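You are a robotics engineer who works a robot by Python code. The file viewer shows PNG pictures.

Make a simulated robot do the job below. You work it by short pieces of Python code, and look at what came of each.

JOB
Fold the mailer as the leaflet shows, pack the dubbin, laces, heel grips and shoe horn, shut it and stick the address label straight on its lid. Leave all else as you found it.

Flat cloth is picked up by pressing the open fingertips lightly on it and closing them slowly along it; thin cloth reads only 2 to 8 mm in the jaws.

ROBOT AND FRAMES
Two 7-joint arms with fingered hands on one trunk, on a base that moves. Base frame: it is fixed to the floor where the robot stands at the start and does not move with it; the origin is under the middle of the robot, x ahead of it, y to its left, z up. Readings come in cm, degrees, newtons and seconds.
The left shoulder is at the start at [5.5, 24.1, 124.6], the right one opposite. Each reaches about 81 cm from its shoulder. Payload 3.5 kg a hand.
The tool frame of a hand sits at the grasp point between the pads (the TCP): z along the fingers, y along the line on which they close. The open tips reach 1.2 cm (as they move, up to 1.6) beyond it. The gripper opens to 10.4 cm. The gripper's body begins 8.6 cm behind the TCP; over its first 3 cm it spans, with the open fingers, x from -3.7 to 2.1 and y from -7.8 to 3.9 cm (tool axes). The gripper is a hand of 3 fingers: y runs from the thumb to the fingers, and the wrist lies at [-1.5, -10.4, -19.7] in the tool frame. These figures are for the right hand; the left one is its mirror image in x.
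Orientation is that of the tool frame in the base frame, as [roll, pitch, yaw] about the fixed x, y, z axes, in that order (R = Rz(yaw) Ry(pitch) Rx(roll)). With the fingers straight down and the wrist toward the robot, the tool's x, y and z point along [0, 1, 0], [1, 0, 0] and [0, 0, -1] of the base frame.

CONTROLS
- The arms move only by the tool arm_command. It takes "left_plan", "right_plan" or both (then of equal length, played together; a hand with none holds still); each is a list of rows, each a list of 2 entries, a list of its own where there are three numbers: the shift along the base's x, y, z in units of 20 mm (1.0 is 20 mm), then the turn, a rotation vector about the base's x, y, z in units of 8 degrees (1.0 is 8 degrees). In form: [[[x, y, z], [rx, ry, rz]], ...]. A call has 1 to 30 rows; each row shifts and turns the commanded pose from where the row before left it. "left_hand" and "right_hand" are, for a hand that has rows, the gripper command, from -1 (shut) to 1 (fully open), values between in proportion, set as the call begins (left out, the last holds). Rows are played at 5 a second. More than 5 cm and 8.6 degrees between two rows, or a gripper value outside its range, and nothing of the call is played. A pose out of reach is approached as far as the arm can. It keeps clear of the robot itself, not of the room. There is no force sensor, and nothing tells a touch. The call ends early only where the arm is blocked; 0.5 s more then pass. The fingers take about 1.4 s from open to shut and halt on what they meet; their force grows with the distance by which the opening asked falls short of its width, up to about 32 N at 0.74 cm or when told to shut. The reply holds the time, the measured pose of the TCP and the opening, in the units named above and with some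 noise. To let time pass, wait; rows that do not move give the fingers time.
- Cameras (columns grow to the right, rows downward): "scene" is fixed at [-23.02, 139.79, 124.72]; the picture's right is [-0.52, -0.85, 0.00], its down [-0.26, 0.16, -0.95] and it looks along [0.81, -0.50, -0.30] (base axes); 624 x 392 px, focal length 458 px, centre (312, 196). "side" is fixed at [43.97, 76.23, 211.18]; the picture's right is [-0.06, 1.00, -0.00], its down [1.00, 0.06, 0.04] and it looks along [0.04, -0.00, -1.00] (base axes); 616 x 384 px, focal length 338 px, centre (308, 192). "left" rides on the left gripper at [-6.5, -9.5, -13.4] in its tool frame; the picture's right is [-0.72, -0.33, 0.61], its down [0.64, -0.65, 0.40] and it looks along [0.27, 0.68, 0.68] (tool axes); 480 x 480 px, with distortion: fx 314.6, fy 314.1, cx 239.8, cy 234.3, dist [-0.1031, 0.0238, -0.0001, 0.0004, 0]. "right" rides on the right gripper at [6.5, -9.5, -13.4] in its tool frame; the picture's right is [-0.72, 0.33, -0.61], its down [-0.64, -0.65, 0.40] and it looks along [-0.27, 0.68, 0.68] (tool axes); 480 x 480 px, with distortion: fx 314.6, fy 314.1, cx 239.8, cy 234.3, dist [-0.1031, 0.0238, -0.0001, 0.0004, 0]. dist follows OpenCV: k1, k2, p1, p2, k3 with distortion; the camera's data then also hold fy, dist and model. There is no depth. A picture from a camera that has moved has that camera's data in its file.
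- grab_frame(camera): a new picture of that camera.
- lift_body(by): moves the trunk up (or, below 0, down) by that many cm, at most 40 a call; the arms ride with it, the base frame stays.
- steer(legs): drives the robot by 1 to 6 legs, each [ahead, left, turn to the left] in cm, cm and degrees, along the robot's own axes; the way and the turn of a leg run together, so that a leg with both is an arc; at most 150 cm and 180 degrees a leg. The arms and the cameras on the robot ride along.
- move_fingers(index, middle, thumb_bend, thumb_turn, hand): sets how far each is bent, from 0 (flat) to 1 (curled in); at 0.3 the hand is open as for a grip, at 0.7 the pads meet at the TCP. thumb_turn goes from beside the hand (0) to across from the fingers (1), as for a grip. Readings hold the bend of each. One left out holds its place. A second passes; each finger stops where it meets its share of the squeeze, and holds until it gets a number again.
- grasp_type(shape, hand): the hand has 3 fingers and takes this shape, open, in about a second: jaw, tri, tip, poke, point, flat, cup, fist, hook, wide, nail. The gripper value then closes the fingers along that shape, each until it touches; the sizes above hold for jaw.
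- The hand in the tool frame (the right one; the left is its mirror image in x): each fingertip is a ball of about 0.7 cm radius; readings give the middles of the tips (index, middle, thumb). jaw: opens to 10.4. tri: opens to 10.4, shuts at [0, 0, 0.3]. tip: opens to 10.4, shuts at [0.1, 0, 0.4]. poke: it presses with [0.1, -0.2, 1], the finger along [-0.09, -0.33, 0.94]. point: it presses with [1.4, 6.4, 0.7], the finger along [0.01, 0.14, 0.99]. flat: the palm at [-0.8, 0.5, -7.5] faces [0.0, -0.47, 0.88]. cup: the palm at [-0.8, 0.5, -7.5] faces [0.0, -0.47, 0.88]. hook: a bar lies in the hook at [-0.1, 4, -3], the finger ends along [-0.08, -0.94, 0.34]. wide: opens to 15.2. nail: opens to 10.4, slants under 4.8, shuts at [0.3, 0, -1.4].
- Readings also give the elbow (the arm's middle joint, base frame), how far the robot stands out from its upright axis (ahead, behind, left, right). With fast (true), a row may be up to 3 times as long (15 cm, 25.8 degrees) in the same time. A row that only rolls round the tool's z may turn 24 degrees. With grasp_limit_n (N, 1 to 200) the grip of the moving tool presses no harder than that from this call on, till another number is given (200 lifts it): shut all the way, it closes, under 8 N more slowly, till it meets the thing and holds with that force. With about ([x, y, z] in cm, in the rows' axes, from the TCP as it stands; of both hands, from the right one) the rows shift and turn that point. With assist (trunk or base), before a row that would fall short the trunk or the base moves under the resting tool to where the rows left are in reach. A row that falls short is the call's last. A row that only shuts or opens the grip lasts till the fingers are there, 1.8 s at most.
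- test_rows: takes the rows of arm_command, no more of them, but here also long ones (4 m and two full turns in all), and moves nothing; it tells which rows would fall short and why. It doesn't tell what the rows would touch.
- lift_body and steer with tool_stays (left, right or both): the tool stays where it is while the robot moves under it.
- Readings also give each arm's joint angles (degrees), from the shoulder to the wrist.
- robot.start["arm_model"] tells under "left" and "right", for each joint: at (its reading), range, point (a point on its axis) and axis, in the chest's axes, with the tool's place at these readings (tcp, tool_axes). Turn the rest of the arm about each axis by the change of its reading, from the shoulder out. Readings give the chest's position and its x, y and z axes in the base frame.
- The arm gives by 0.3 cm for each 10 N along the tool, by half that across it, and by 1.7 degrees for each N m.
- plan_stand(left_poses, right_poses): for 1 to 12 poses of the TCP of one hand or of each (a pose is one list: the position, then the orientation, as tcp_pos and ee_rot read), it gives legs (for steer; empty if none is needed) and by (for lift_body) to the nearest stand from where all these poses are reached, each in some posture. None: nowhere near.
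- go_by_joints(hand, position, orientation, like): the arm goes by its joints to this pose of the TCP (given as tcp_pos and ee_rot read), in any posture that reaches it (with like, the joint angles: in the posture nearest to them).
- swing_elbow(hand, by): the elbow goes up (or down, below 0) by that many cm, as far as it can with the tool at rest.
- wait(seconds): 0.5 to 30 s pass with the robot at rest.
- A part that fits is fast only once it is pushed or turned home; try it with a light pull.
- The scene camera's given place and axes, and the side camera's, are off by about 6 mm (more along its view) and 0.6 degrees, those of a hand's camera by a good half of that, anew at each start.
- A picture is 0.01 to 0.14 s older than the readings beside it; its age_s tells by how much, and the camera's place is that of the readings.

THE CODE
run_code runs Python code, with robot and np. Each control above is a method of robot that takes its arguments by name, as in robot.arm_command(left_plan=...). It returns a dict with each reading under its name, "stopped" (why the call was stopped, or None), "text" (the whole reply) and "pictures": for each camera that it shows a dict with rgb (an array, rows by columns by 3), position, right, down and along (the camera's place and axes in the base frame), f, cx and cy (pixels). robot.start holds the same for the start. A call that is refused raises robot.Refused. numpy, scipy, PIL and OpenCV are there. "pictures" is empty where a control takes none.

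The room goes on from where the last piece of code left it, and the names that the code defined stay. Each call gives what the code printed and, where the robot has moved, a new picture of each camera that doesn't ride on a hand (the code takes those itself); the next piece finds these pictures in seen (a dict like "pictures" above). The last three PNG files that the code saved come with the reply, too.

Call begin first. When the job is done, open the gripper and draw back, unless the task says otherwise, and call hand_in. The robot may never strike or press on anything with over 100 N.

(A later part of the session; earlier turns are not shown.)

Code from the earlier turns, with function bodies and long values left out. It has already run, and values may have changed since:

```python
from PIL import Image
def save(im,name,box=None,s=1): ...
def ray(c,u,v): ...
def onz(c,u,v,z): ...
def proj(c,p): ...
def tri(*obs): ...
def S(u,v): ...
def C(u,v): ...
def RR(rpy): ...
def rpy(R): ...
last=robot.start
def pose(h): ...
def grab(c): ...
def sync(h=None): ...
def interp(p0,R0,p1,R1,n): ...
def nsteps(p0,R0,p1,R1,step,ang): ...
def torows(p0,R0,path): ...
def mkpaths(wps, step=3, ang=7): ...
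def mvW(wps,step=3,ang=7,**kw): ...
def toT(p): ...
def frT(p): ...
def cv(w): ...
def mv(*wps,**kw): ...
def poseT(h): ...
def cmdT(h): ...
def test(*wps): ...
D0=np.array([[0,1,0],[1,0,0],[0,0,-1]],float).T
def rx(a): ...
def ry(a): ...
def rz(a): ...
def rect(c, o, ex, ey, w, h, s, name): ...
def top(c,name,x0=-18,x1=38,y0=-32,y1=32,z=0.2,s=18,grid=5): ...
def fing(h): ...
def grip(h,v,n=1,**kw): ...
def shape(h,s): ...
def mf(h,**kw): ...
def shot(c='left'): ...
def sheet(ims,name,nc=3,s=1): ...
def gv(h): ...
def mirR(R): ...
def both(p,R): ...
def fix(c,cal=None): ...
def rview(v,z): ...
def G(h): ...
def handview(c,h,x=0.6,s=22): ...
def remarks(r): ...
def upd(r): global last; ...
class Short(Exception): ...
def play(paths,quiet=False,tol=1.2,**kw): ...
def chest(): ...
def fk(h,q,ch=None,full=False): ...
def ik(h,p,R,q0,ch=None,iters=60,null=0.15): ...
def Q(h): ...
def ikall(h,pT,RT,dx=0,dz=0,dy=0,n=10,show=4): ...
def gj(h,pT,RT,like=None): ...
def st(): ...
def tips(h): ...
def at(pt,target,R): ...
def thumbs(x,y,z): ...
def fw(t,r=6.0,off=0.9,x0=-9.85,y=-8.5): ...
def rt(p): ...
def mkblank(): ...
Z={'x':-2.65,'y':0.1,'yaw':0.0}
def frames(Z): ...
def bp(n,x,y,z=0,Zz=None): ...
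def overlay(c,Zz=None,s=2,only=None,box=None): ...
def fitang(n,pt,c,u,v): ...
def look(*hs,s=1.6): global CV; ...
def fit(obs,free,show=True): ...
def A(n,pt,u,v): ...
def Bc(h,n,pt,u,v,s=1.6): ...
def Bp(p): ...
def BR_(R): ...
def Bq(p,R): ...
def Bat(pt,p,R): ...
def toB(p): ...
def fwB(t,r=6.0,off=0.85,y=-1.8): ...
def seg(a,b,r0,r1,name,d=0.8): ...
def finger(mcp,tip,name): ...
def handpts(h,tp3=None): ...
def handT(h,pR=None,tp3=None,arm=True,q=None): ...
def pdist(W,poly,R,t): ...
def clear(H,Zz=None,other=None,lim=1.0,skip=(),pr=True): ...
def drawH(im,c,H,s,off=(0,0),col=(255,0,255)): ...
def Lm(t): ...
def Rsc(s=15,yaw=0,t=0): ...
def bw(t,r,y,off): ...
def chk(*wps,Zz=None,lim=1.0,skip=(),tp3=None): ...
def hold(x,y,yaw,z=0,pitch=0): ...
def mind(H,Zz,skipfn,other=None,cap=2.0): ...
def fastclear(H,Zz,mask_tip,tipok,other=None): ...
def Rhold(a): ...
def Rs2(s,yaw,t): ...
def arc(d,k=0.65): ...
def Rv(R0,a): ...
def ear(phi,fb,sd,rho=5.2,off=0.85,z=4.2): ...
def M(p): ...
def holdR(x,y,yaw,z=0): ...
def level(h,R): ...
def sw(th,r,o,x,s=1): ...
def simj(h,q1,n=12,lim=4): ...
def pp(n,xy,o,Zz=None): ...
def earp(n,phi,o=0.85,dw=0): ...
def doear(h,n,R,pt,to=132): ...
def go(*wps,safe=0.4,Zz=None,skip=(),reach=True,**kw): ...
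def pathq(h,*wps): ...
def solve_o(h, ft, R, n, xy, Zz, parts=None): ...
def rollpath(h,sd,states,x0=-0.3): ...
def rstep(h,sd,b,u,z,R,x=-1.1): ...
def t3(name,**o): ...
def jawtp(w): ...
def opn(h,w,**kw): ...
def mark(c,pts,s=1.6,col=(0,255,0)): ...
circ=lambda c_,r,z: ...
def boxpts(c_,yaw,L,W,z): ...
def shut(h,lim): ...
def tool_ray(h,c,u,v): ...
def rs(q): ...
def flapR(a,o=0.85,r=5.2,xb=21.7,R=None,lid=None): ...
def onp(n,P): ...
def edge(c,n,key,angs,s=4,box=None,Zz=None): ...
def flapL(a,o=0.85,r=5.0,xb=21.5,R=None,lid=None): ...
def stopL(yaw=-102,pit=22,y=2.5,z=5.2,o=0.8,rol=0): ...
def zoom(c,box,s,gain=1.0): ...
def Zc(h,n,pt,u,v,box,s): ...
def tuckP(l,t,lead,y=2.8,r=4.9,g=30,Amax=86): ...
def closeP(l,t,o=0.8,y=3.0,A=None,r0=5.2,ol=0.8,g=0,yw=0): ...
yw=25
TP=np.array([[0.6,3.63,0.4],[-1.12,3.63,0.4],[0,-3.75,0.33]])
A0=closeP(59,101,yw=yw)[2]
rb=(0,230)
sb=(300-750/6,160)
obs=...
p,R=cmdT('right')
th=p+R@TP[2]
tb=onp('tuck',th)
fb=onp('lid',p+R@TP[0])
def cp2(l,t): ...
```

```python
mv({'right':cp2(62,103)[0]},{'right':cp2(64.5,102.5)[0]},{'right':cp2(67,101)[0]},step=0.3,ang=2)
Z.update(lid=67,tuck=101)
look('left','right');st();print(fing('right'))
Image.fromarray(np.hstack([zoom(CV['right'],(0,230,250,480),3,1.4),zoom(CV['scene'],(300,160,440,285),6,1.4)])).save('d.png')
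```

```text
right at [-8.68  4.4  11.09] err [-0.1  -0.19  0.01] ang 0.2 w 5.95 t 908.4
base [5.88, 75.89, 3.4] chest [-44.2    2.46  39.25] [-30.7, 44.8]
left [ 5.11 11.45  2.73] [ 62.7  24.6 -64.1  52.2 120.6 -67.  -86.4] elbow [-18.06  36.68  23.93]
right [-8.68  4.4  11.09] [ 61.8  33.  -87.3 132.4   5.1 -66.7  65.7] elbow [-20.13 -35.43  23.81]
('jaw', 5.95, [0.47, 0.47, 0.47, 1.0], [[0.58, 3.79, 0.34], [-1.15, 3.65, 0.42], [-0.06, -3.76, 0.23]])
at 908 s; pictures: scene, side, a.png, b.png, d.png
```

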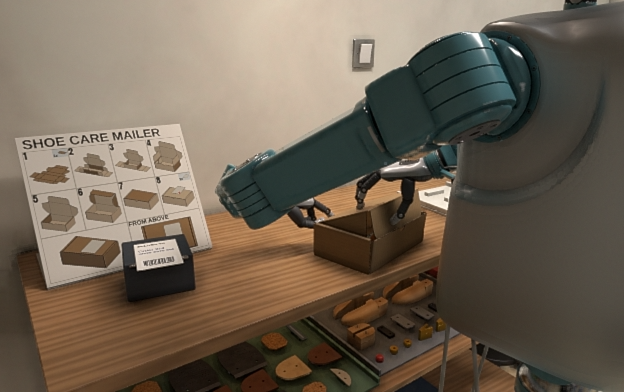

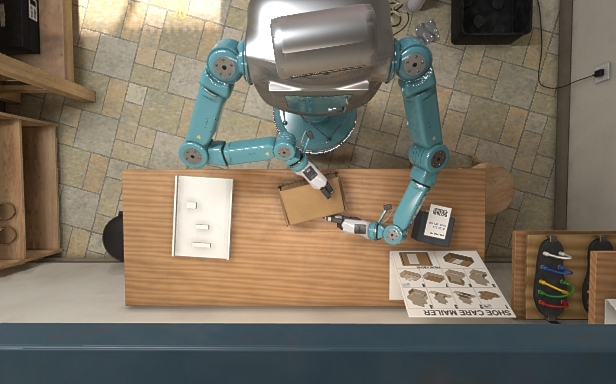

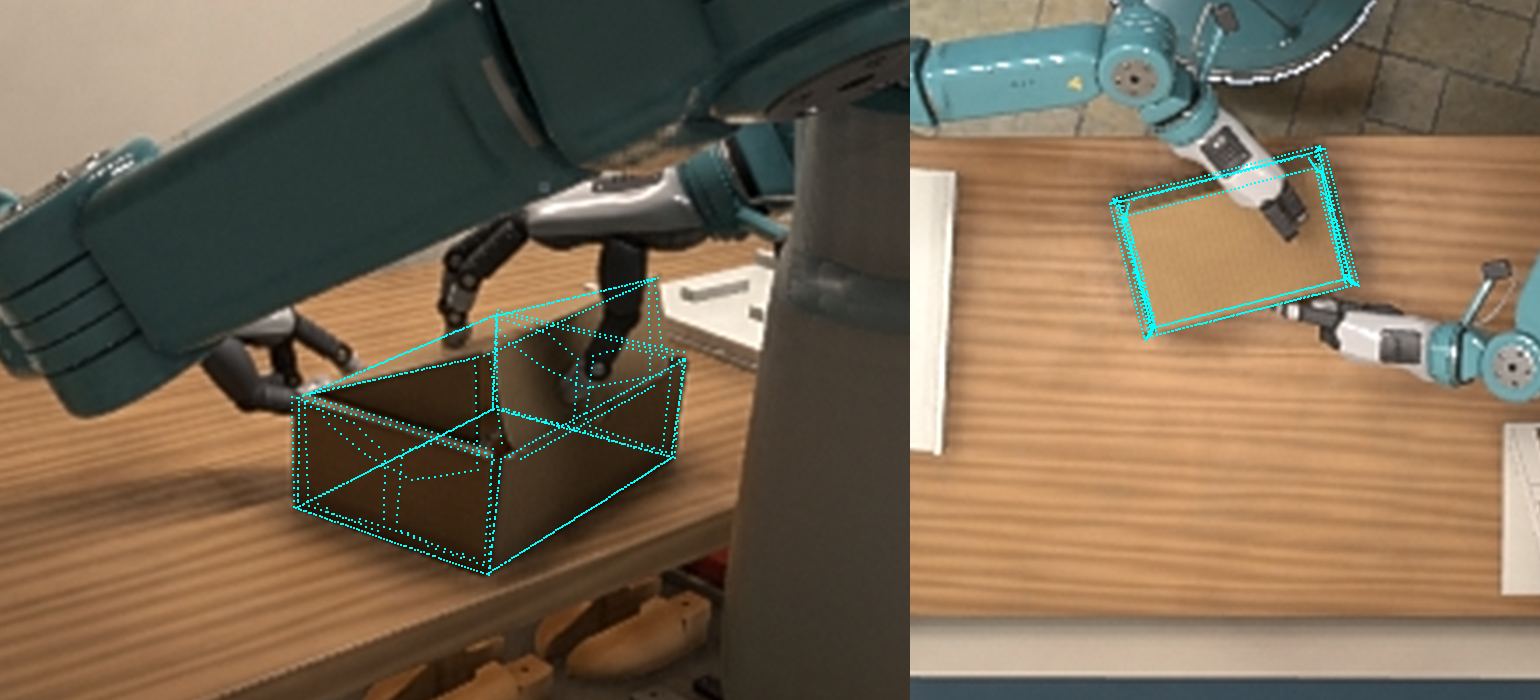

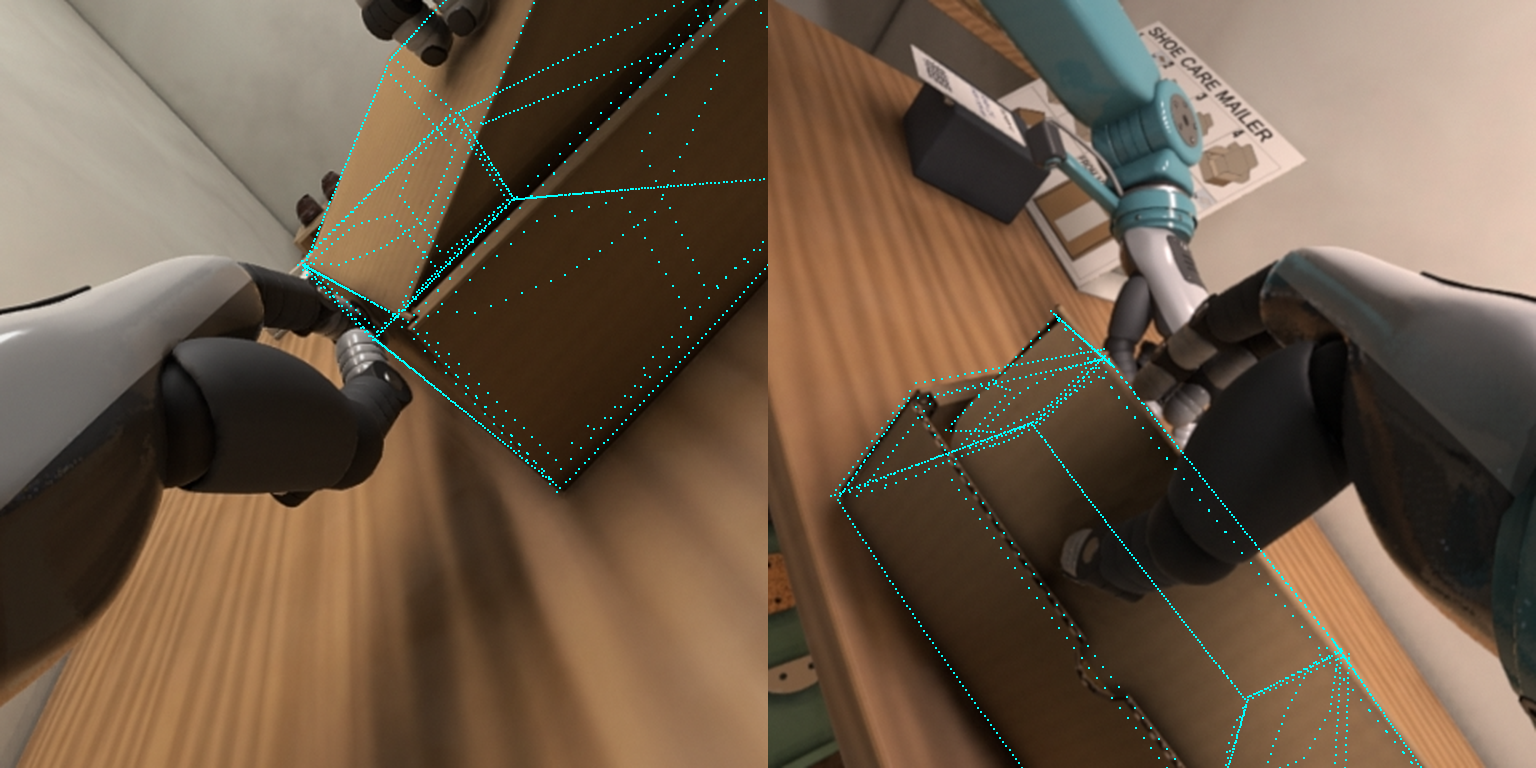

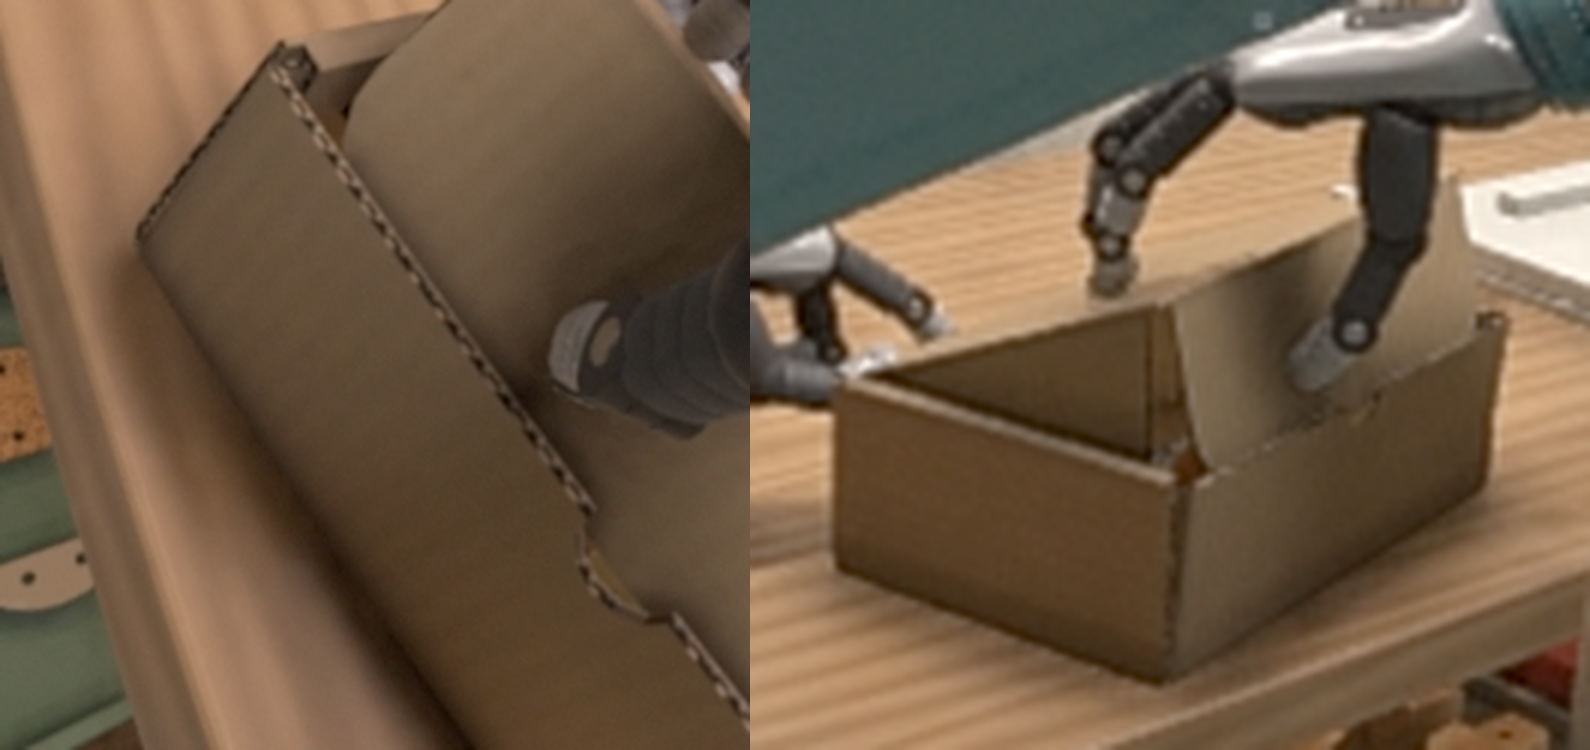

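```python
mv({'right':cp2(69.5,100)[0]},step=0.3,ang=2)
Z.update(lid=69.5,tuck=98)
mf('right',thumb_bend=0.2);print(fing('right'))
p,R=cmdT('right');ft=np.array(last['right_fingertips']);fm=ft[:2].mean(0)
fb=onp('lid',p+R@fm);print(fb,[onp('lid',p+R@t) for t in ft[:2]],toB(p+R@ft[2]))
def lidP(l,o=None,Rr=R): 
    Zz=dict(Z,lid=l);return at(fm,pp('lid',(fb[0],fb[1]),-fb[2] if o is None else o,Zz),Rr),Zz
for l in (75,82,89.5):
    pr,Zz=lidP(l);print(l,toB(pr[0]+pr[1]@fm).round(2),end=' ');clear(handT('right',pr),dict(Zz,tuck=88),handT('left'),lim=1.5)
mv({'right':lidP(75)[0]},{'right':lidP(82)[0]},step=0.35)
Z.update(lid=82,tuck=92)
look('left','right');st();print(fing('right'))
```

```text
right at [-8.91  4.26 10.64] err [-0.16 -0.26  0.04] ang 0.5 w 5.89 t 909.2
('fingers', 9.04, [0.47, 0.47, 0.21, 1.0], [[0.63, 3.68, 0.26], [-1.15, 3.65, 0.42], [-0.5, -6.69, -0.19]])
[23.82  6.11 -1.27] [array([24.22,  6.91, -1.2 ]), array([23.43,  5.31, -1.33])] [-9.85  1.79  8.09]
75 [-1.55  6.11 10.94]     {'idxT/lid': 0.4, 'midT/lid': 0.4}
82 [-1.93  6.11  9.85]     {'idxT/lid': 0.4, 'midT/lid': 0.4}
89.5 [-2.19  6.11  8.64]     {'midT/lid': 0.3, 'idxT/lid': 0.5}
right at [-9.54  4.12  8.68] err [-0.04 -0.21 -0.01] ang 0.5 w 9.19 t 912.2
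base [5.88, 75.89, 3.4] chest [-44.21   2.48  39.25] [-30.7, 44.8]
left [ 5.07 11.33  2.82] [ 62.7  24.5 -64.2  52.1 120.7 -67.3 -86.6] elbow [-18.1   36.93  23.7 ]
right [-9.54  4.12  8.68] [ 56.6  34.7 -89.  131.6  -3.1 -63.3  67.1] elbow [-21.71 -36.07  22.08]
('fingers', 9.19, [0.46, 0.46, 0.21, 1.0], [[0.61, 3.78, 0.2], [-1.19, 3.81, 0.41], [-0.64, -6.83, -0.27]])
at 912 s; pictures: scene, side, a.png, b.png
```

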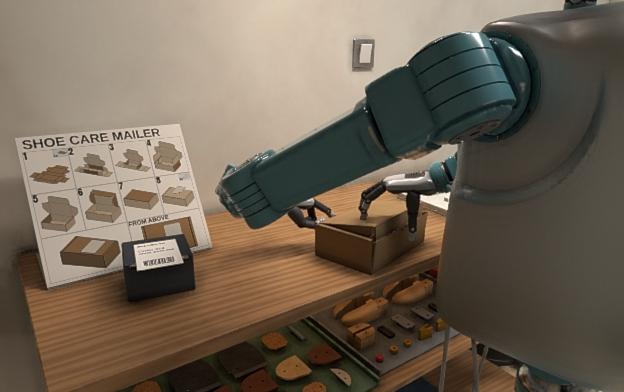

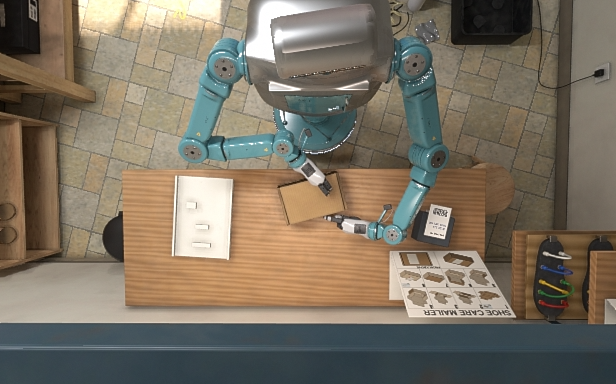

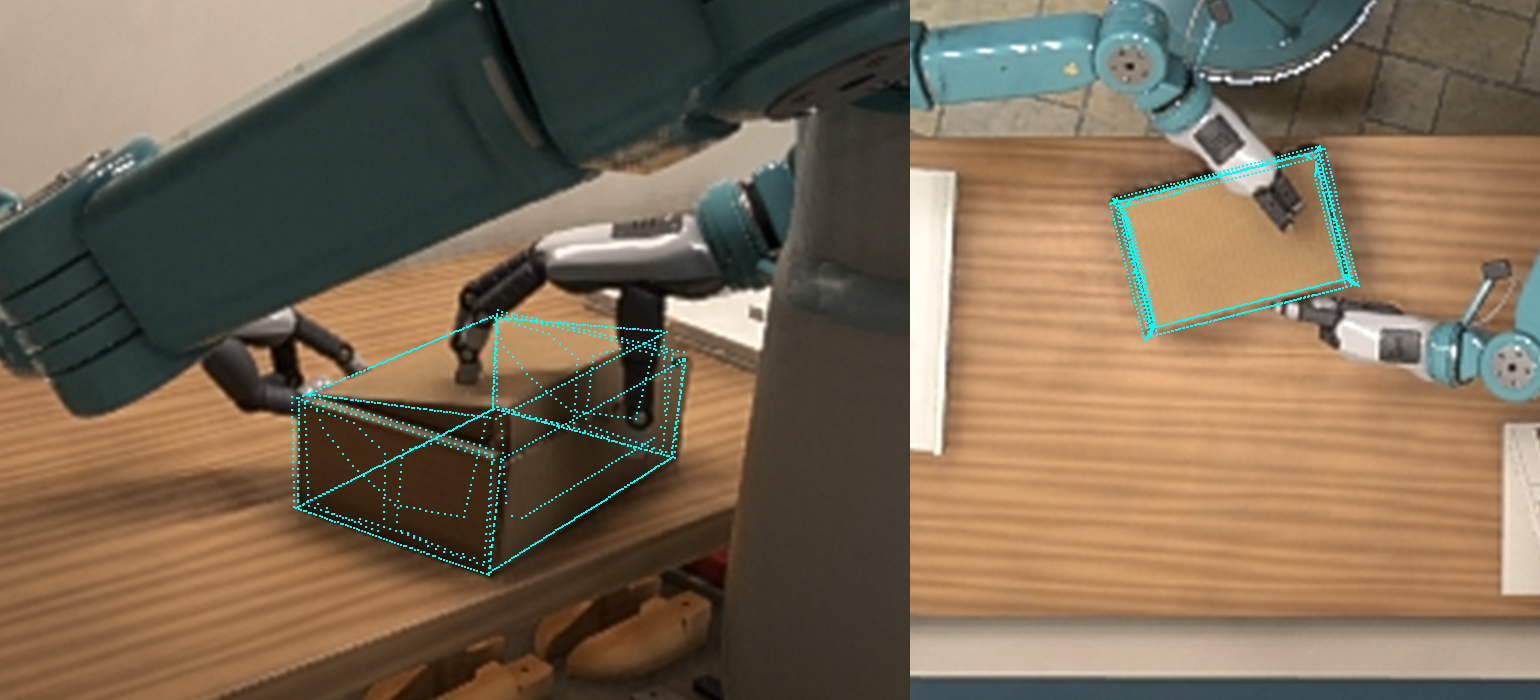

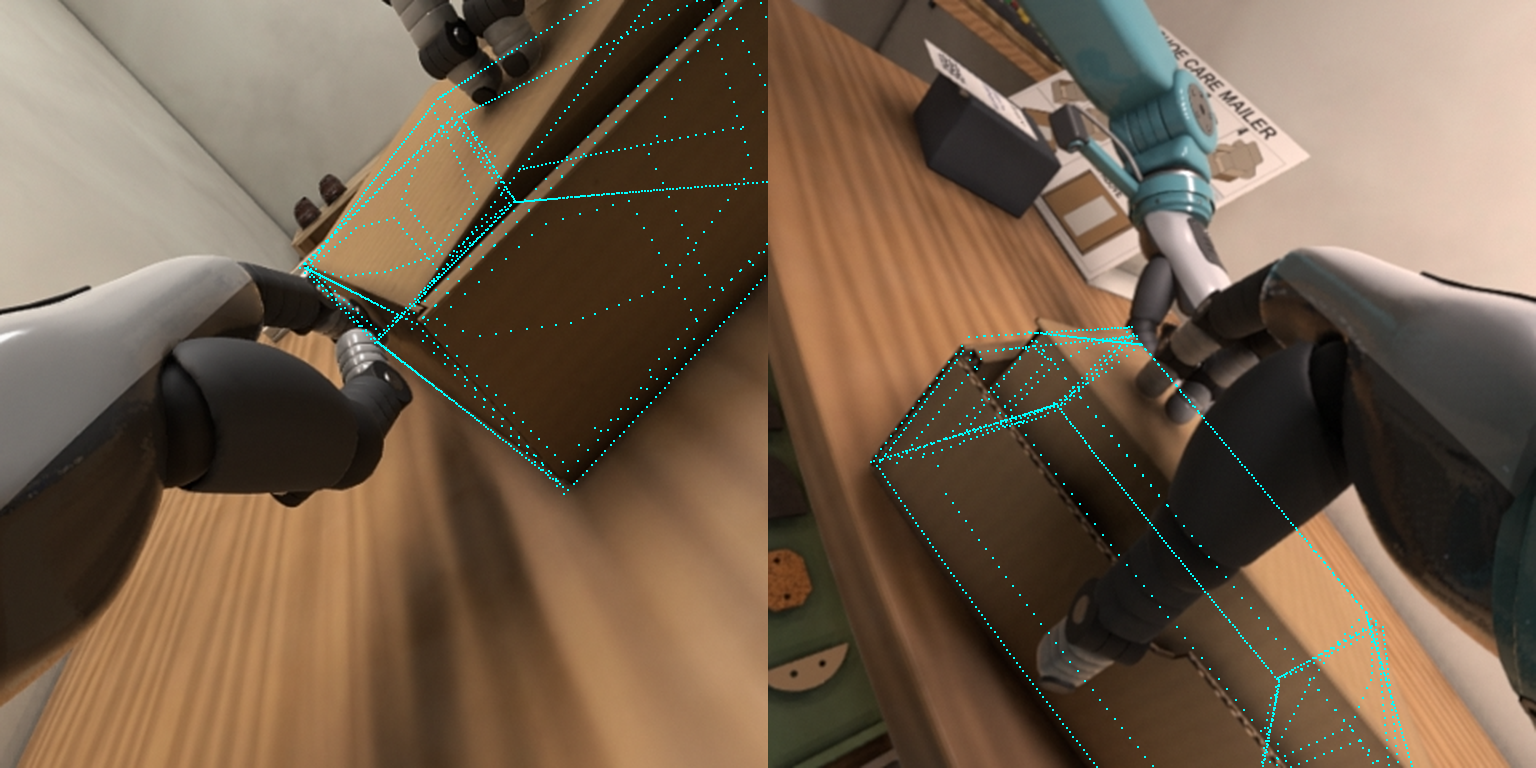

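```python
p,R=cmdT('right');f0=toB(p+R@fm);print(f0)
mv({'right':Bat(fm,[f0[0]-0.25,f0[1],8.6],rz(-Z['yaw'])@R)},{'right':Bat(fm,[f0[0]-0.3,f0[1],8.0],rz(-Z['yaw'])@R)},step=0.25)
upd(robot.wait(seconds=2))
Z.update(lid=89.5,tuck=88,pitch=0,x=-3.5)
print([toB(t).round(2) for t in tips('right')],fing('right'))
look('left','right');st()
Image.fromarray(np.hstack([zoom(CV['right'],(0,180,300,480),2.5,1.4),zoom(CV['scene'],(300,160,440,285),6,1.4)])).save('d.png')
```

```text
[-1.93  6.11  9.85]
right at [-9.75  4.02  6.81] err [ 0.03 -0.24 -0.03] ang 0.4 w 9.07 t 914.3
[array([-2.41,  6.64,  8.04]), array([-1.49,  5.06,  7.98]), array([-10.81,   1.35,   4.31])] ('fingers', 9.07, [0.47, 0.46, 0.2, 1.0], [[0.63, 3.68, 0.29], [-1.19, 3.81, 0.41], [-0.64, -6.83, -0.27]])
base [5.88, 75.89, 3.4] chest [-44.2    2.47  39.25] [-30.7, 44.8]
left [ 5.08 11.32  2.82] [ 62.7  24.5 -64.2  52.1 120.7 -67.3 -86.6] elbow [-18.1   36.93  23.7 ]
right [-9.78  4.05  6.82] [ 53.9  34.7 -89.8 129.7  -6.7 -61.4  67.7] elbow [-22.65 -36.51  21.08]
at 916 s; pictures: scene, side, a.png, b.png, d.png
```

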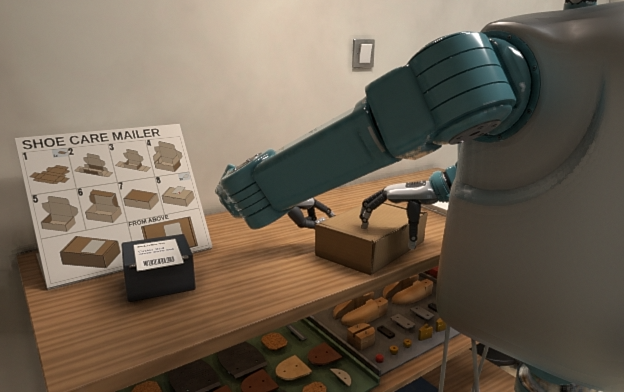

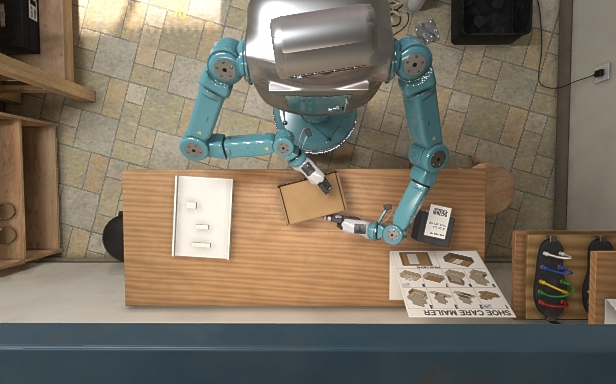

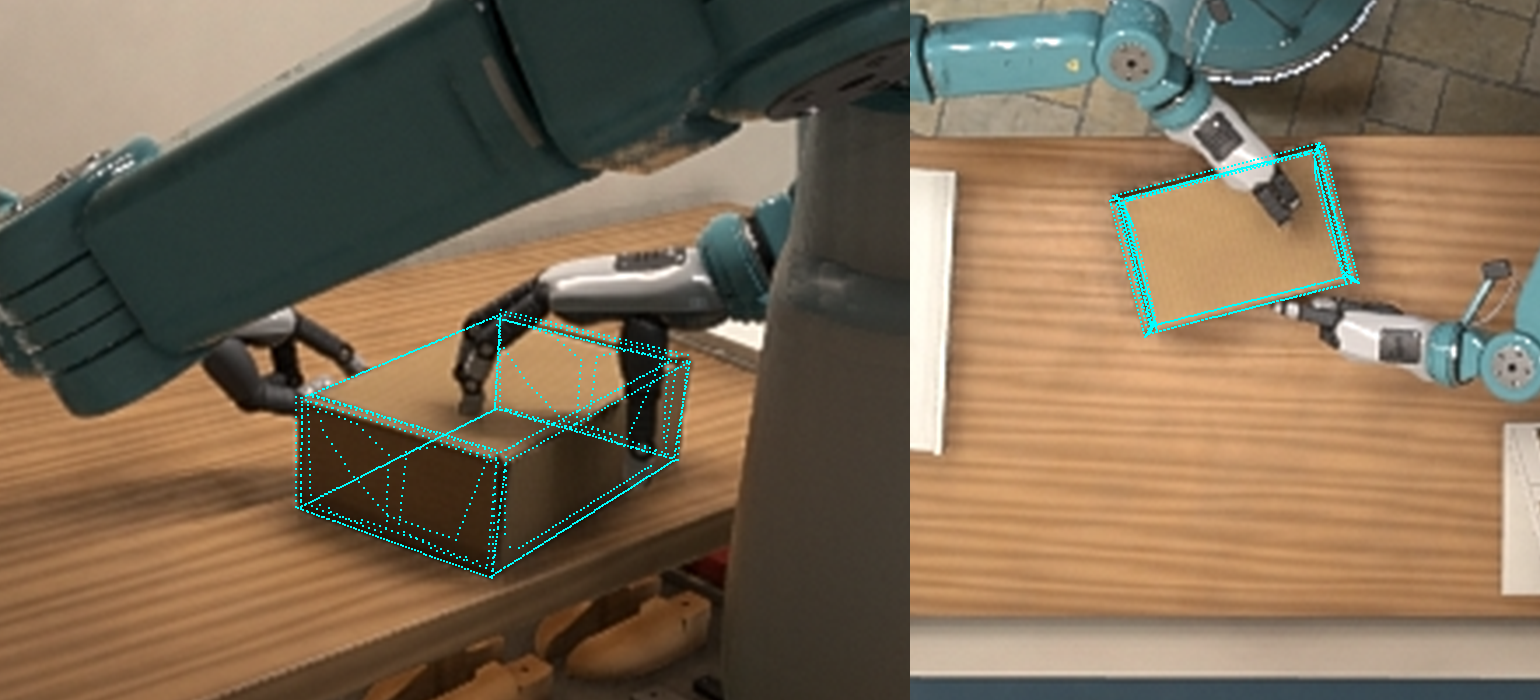

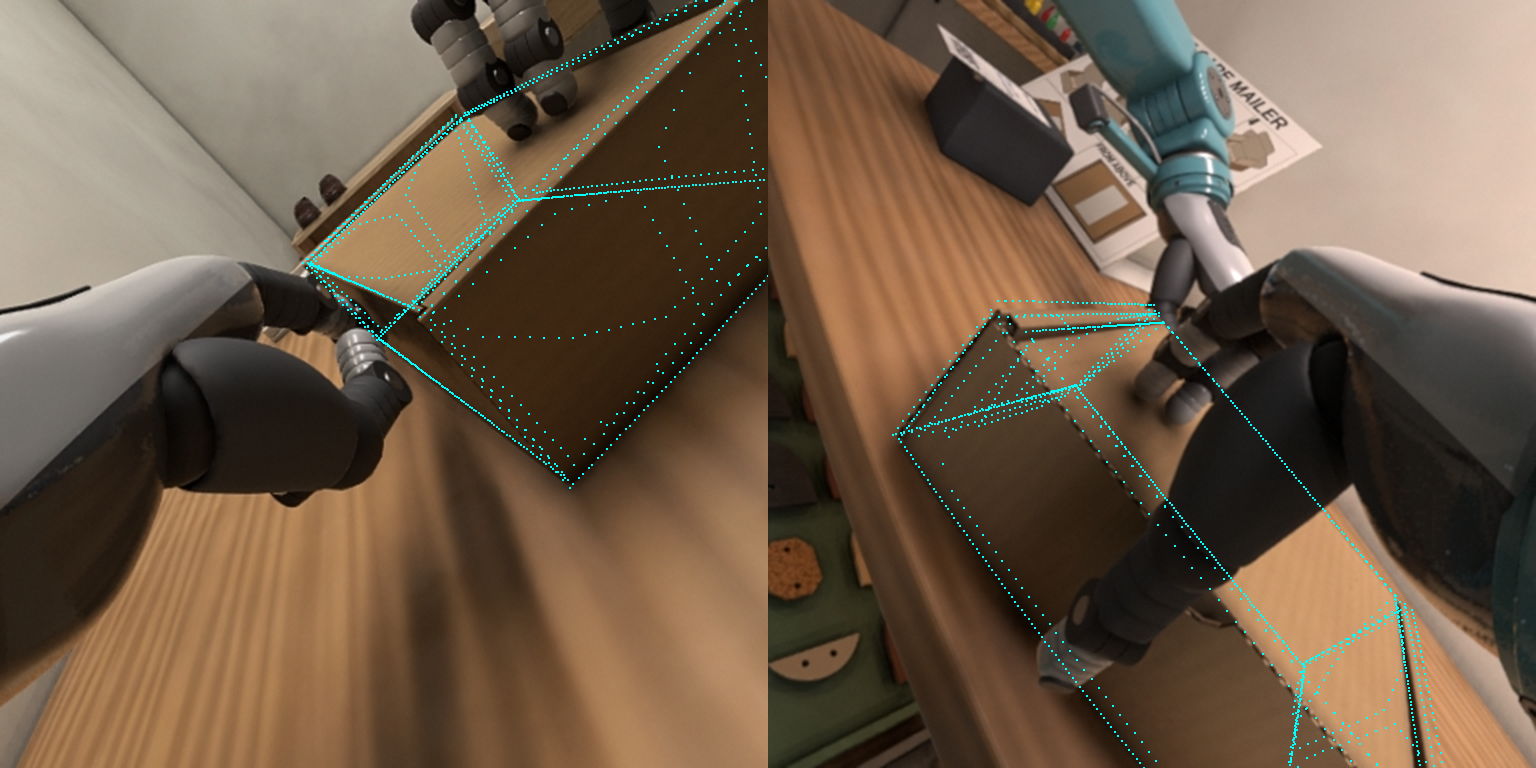

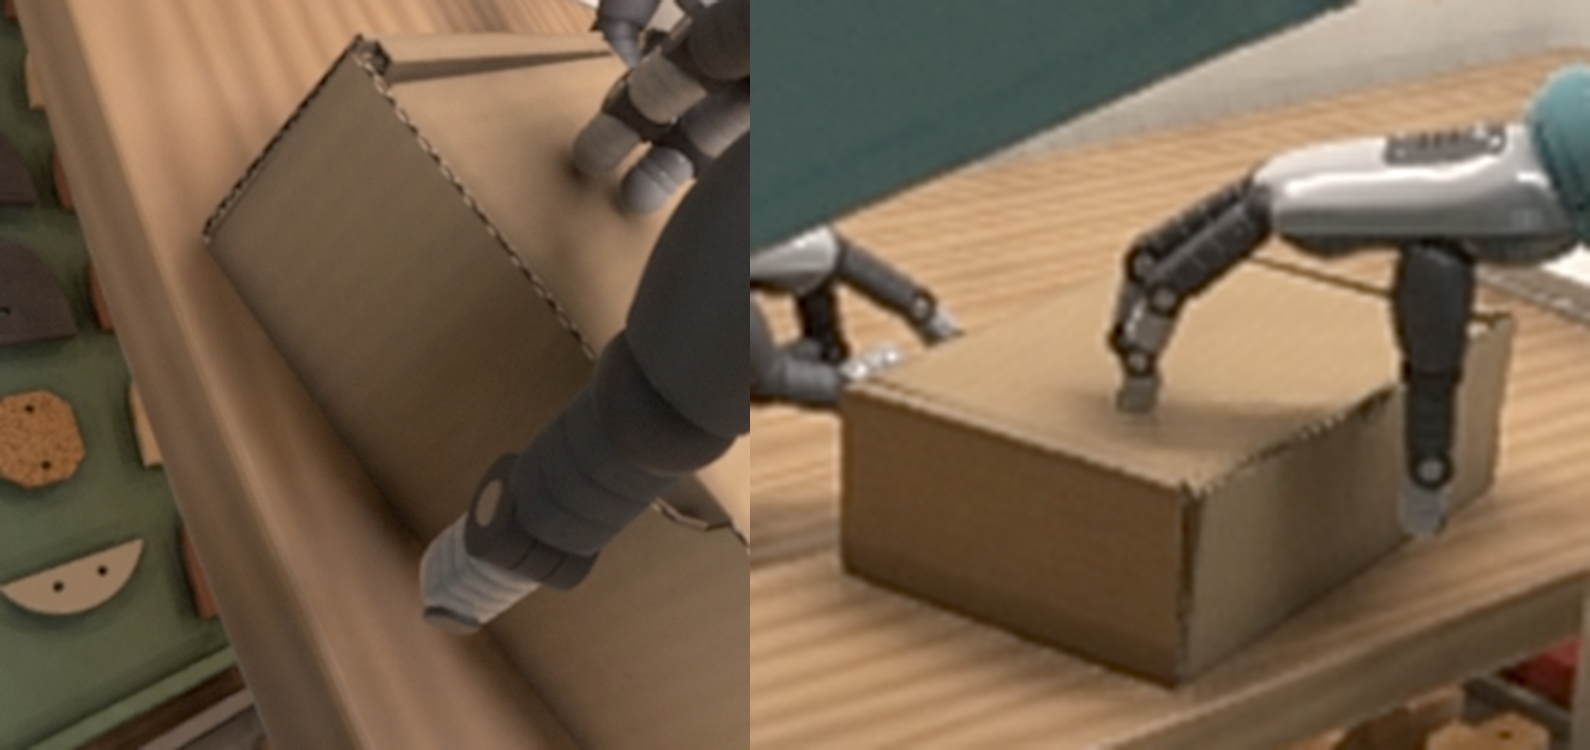

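```python
upd(robot.wait(seconds=3))
p,R=cmdT('right');mv({'right':(p+[0,0,1.6],R)},step=0.2)
upd(robot.wait(seconds=4))
look('left','right');st()
Image.fromarray(np.hstack([zoom(CV['right'],(0,180,300,480),2.5,1.4),zoom(CV['scene'],(300,160,440,285),6,1.4)])).save('d.png')
```

```text
right at [-9.89  3.94  8.42] err [-0.1  -0.32 -0.02] ang 0.4 w 8.97 t 921.2
base [5.88, 75.89, 3.4] chest [-44.2    2.47  39.23] [-30.7, 44.8]
left [ 5.08 11.32  2.81] [ 62.7  24.5 -64.2  52.2 120.7 -67.3 -86.6] elbow [-18.1   36.93  23.7 ]
right [-9.89  3.93  8.4 ] [ 56.4  34.7 -89.6 131.8  -4.  -63.5  67.6] elbow [-22.1  -36.4   21.99]
at 925 s; pictures: scene, side, a.png, b.png, d.png
```

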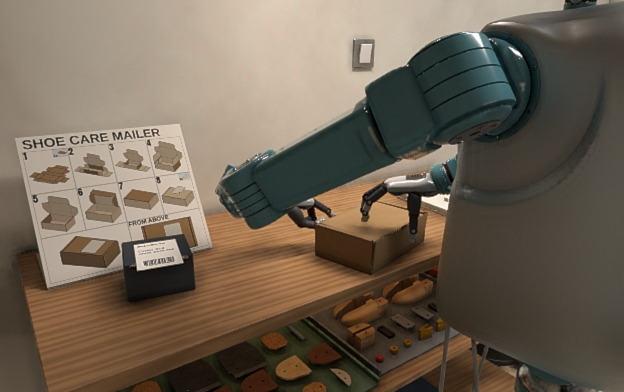

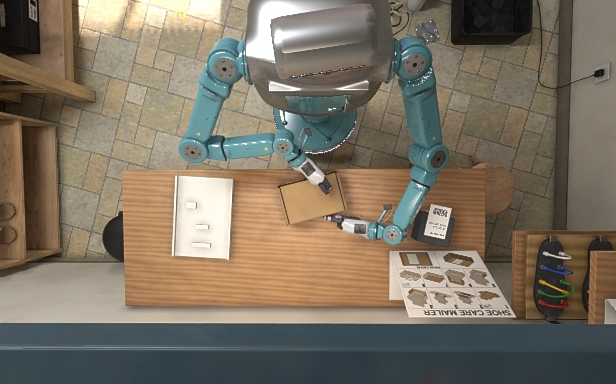

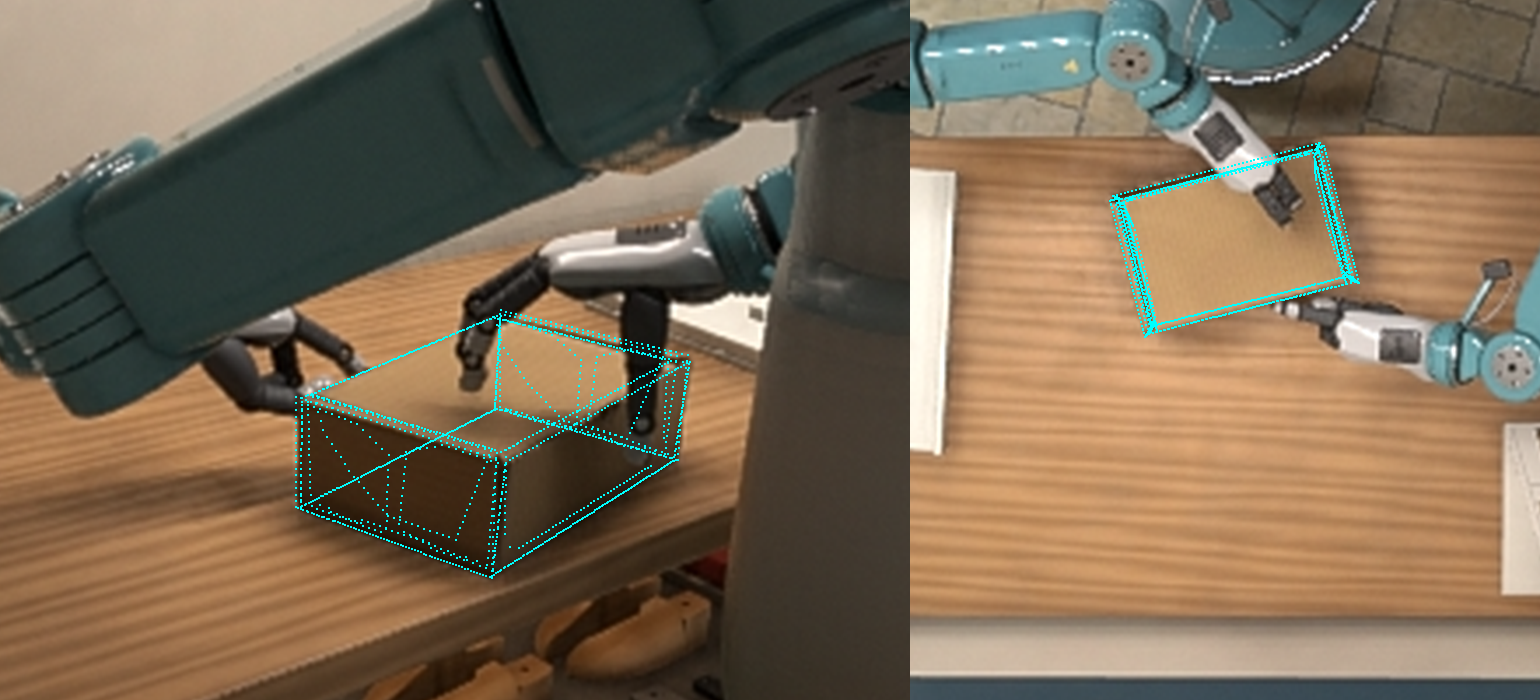

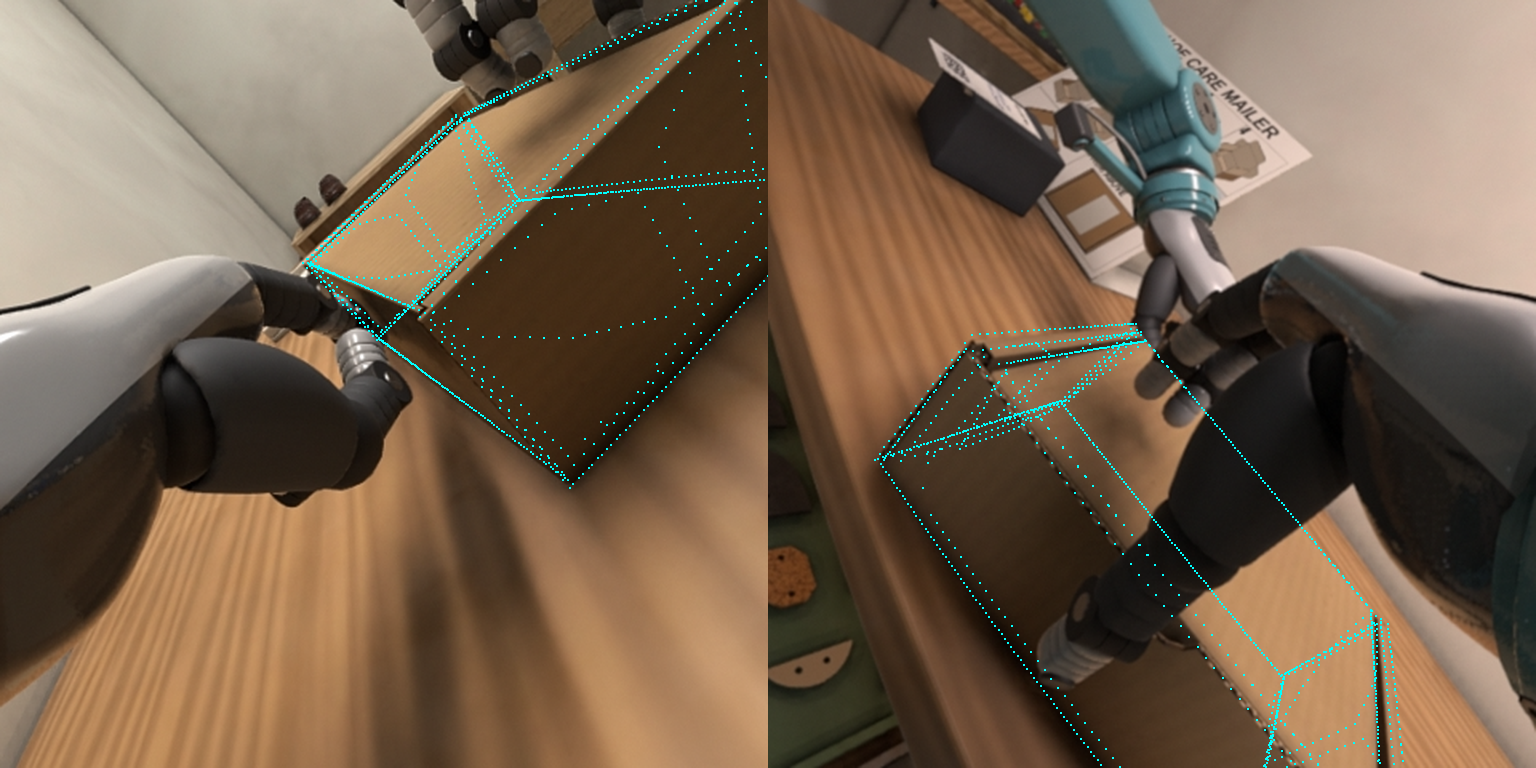

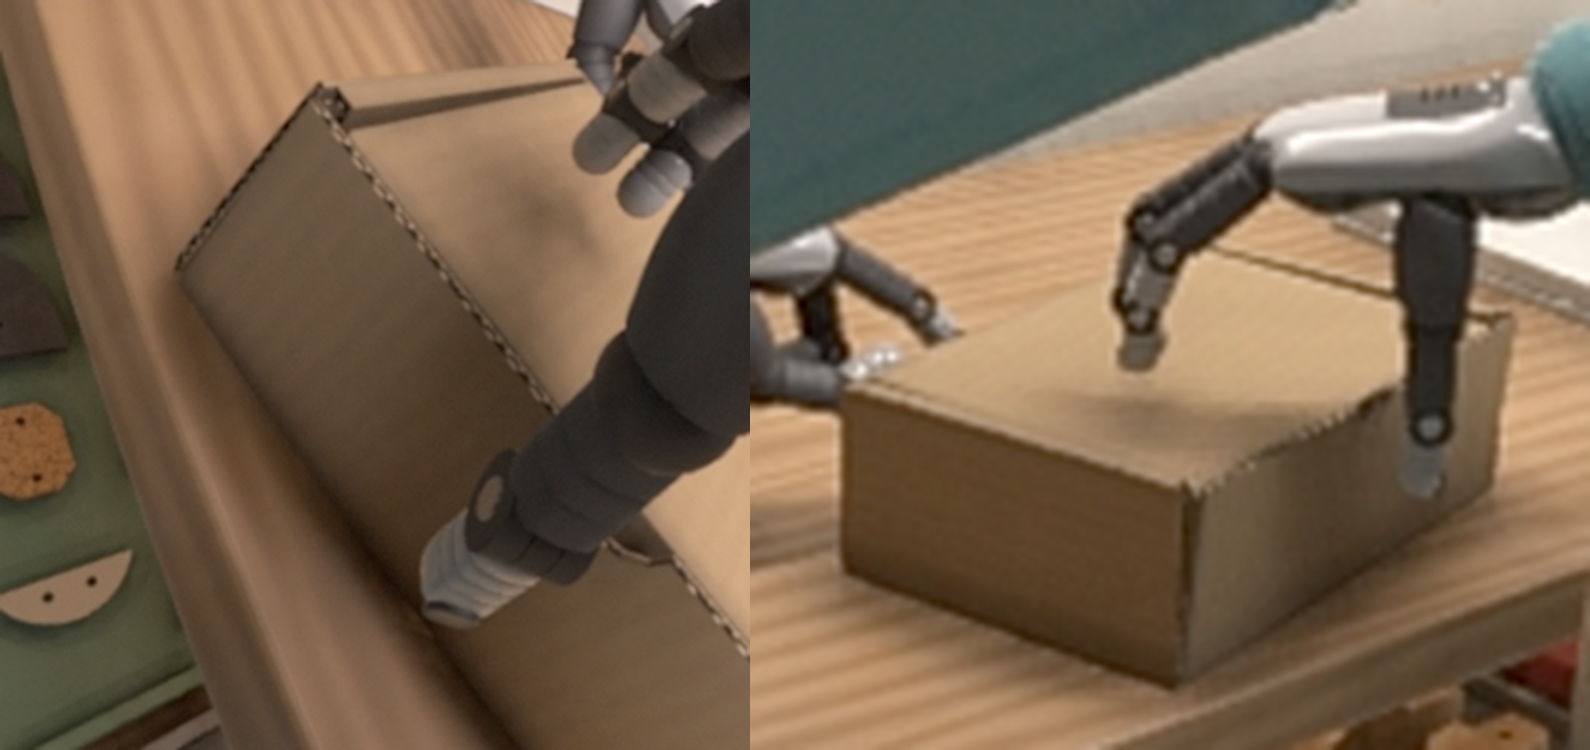

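```python
Z.update(lid=91,tuck=86)
p,R=cmdT('right');go({'right':(p+[0,-1,7],R)},{'right':(np.array([-6.,-10,20]),rz(50)@ry(-20)@D0)},step=2)
p,R=cmdT('left');go({'left':(p+BR_(np.eye(3))@[1.2,0,0],R)},step=0.6,safe=-0.3)
p,R=cmdT('left');go({'left':(p+[0,2,12],R)},step=2)
look('left','right');st()
```

```text
right at [ -5.99 -10.13  19.82] err [ 0.01 -0.13 -0.18] ang 0.3 w 8.97 t 928.1
left at [ 6.06 11.71  2.74] err [-0.09 -0.1  -0.16] ang 0.2 w 0.0 t 928.9
left at [ 6.12 13.7  14.81] err [-0.03 -0.11 -0.09] ang 0.2 w 0.0 t 930.7
base [5.88, 75.89, 3.4] chest [-44.2    2.55  39.24] [-30.7, 44.8]
left [ 6.12 13.7  14.81] [ 73.2  32.7 -64.6  64.4 123.5 -71.2 -72.9] elbow [-17.55  40.83  29.17]
right [ -6.04 -10.13  19.82] [ 83.4  68.6 -84.8 136.4  55.3 -35.5  31.5] elbow [-28.6  -48.37  36.11]
at 931 s; pictures: scene, side, a.png, b.png
```

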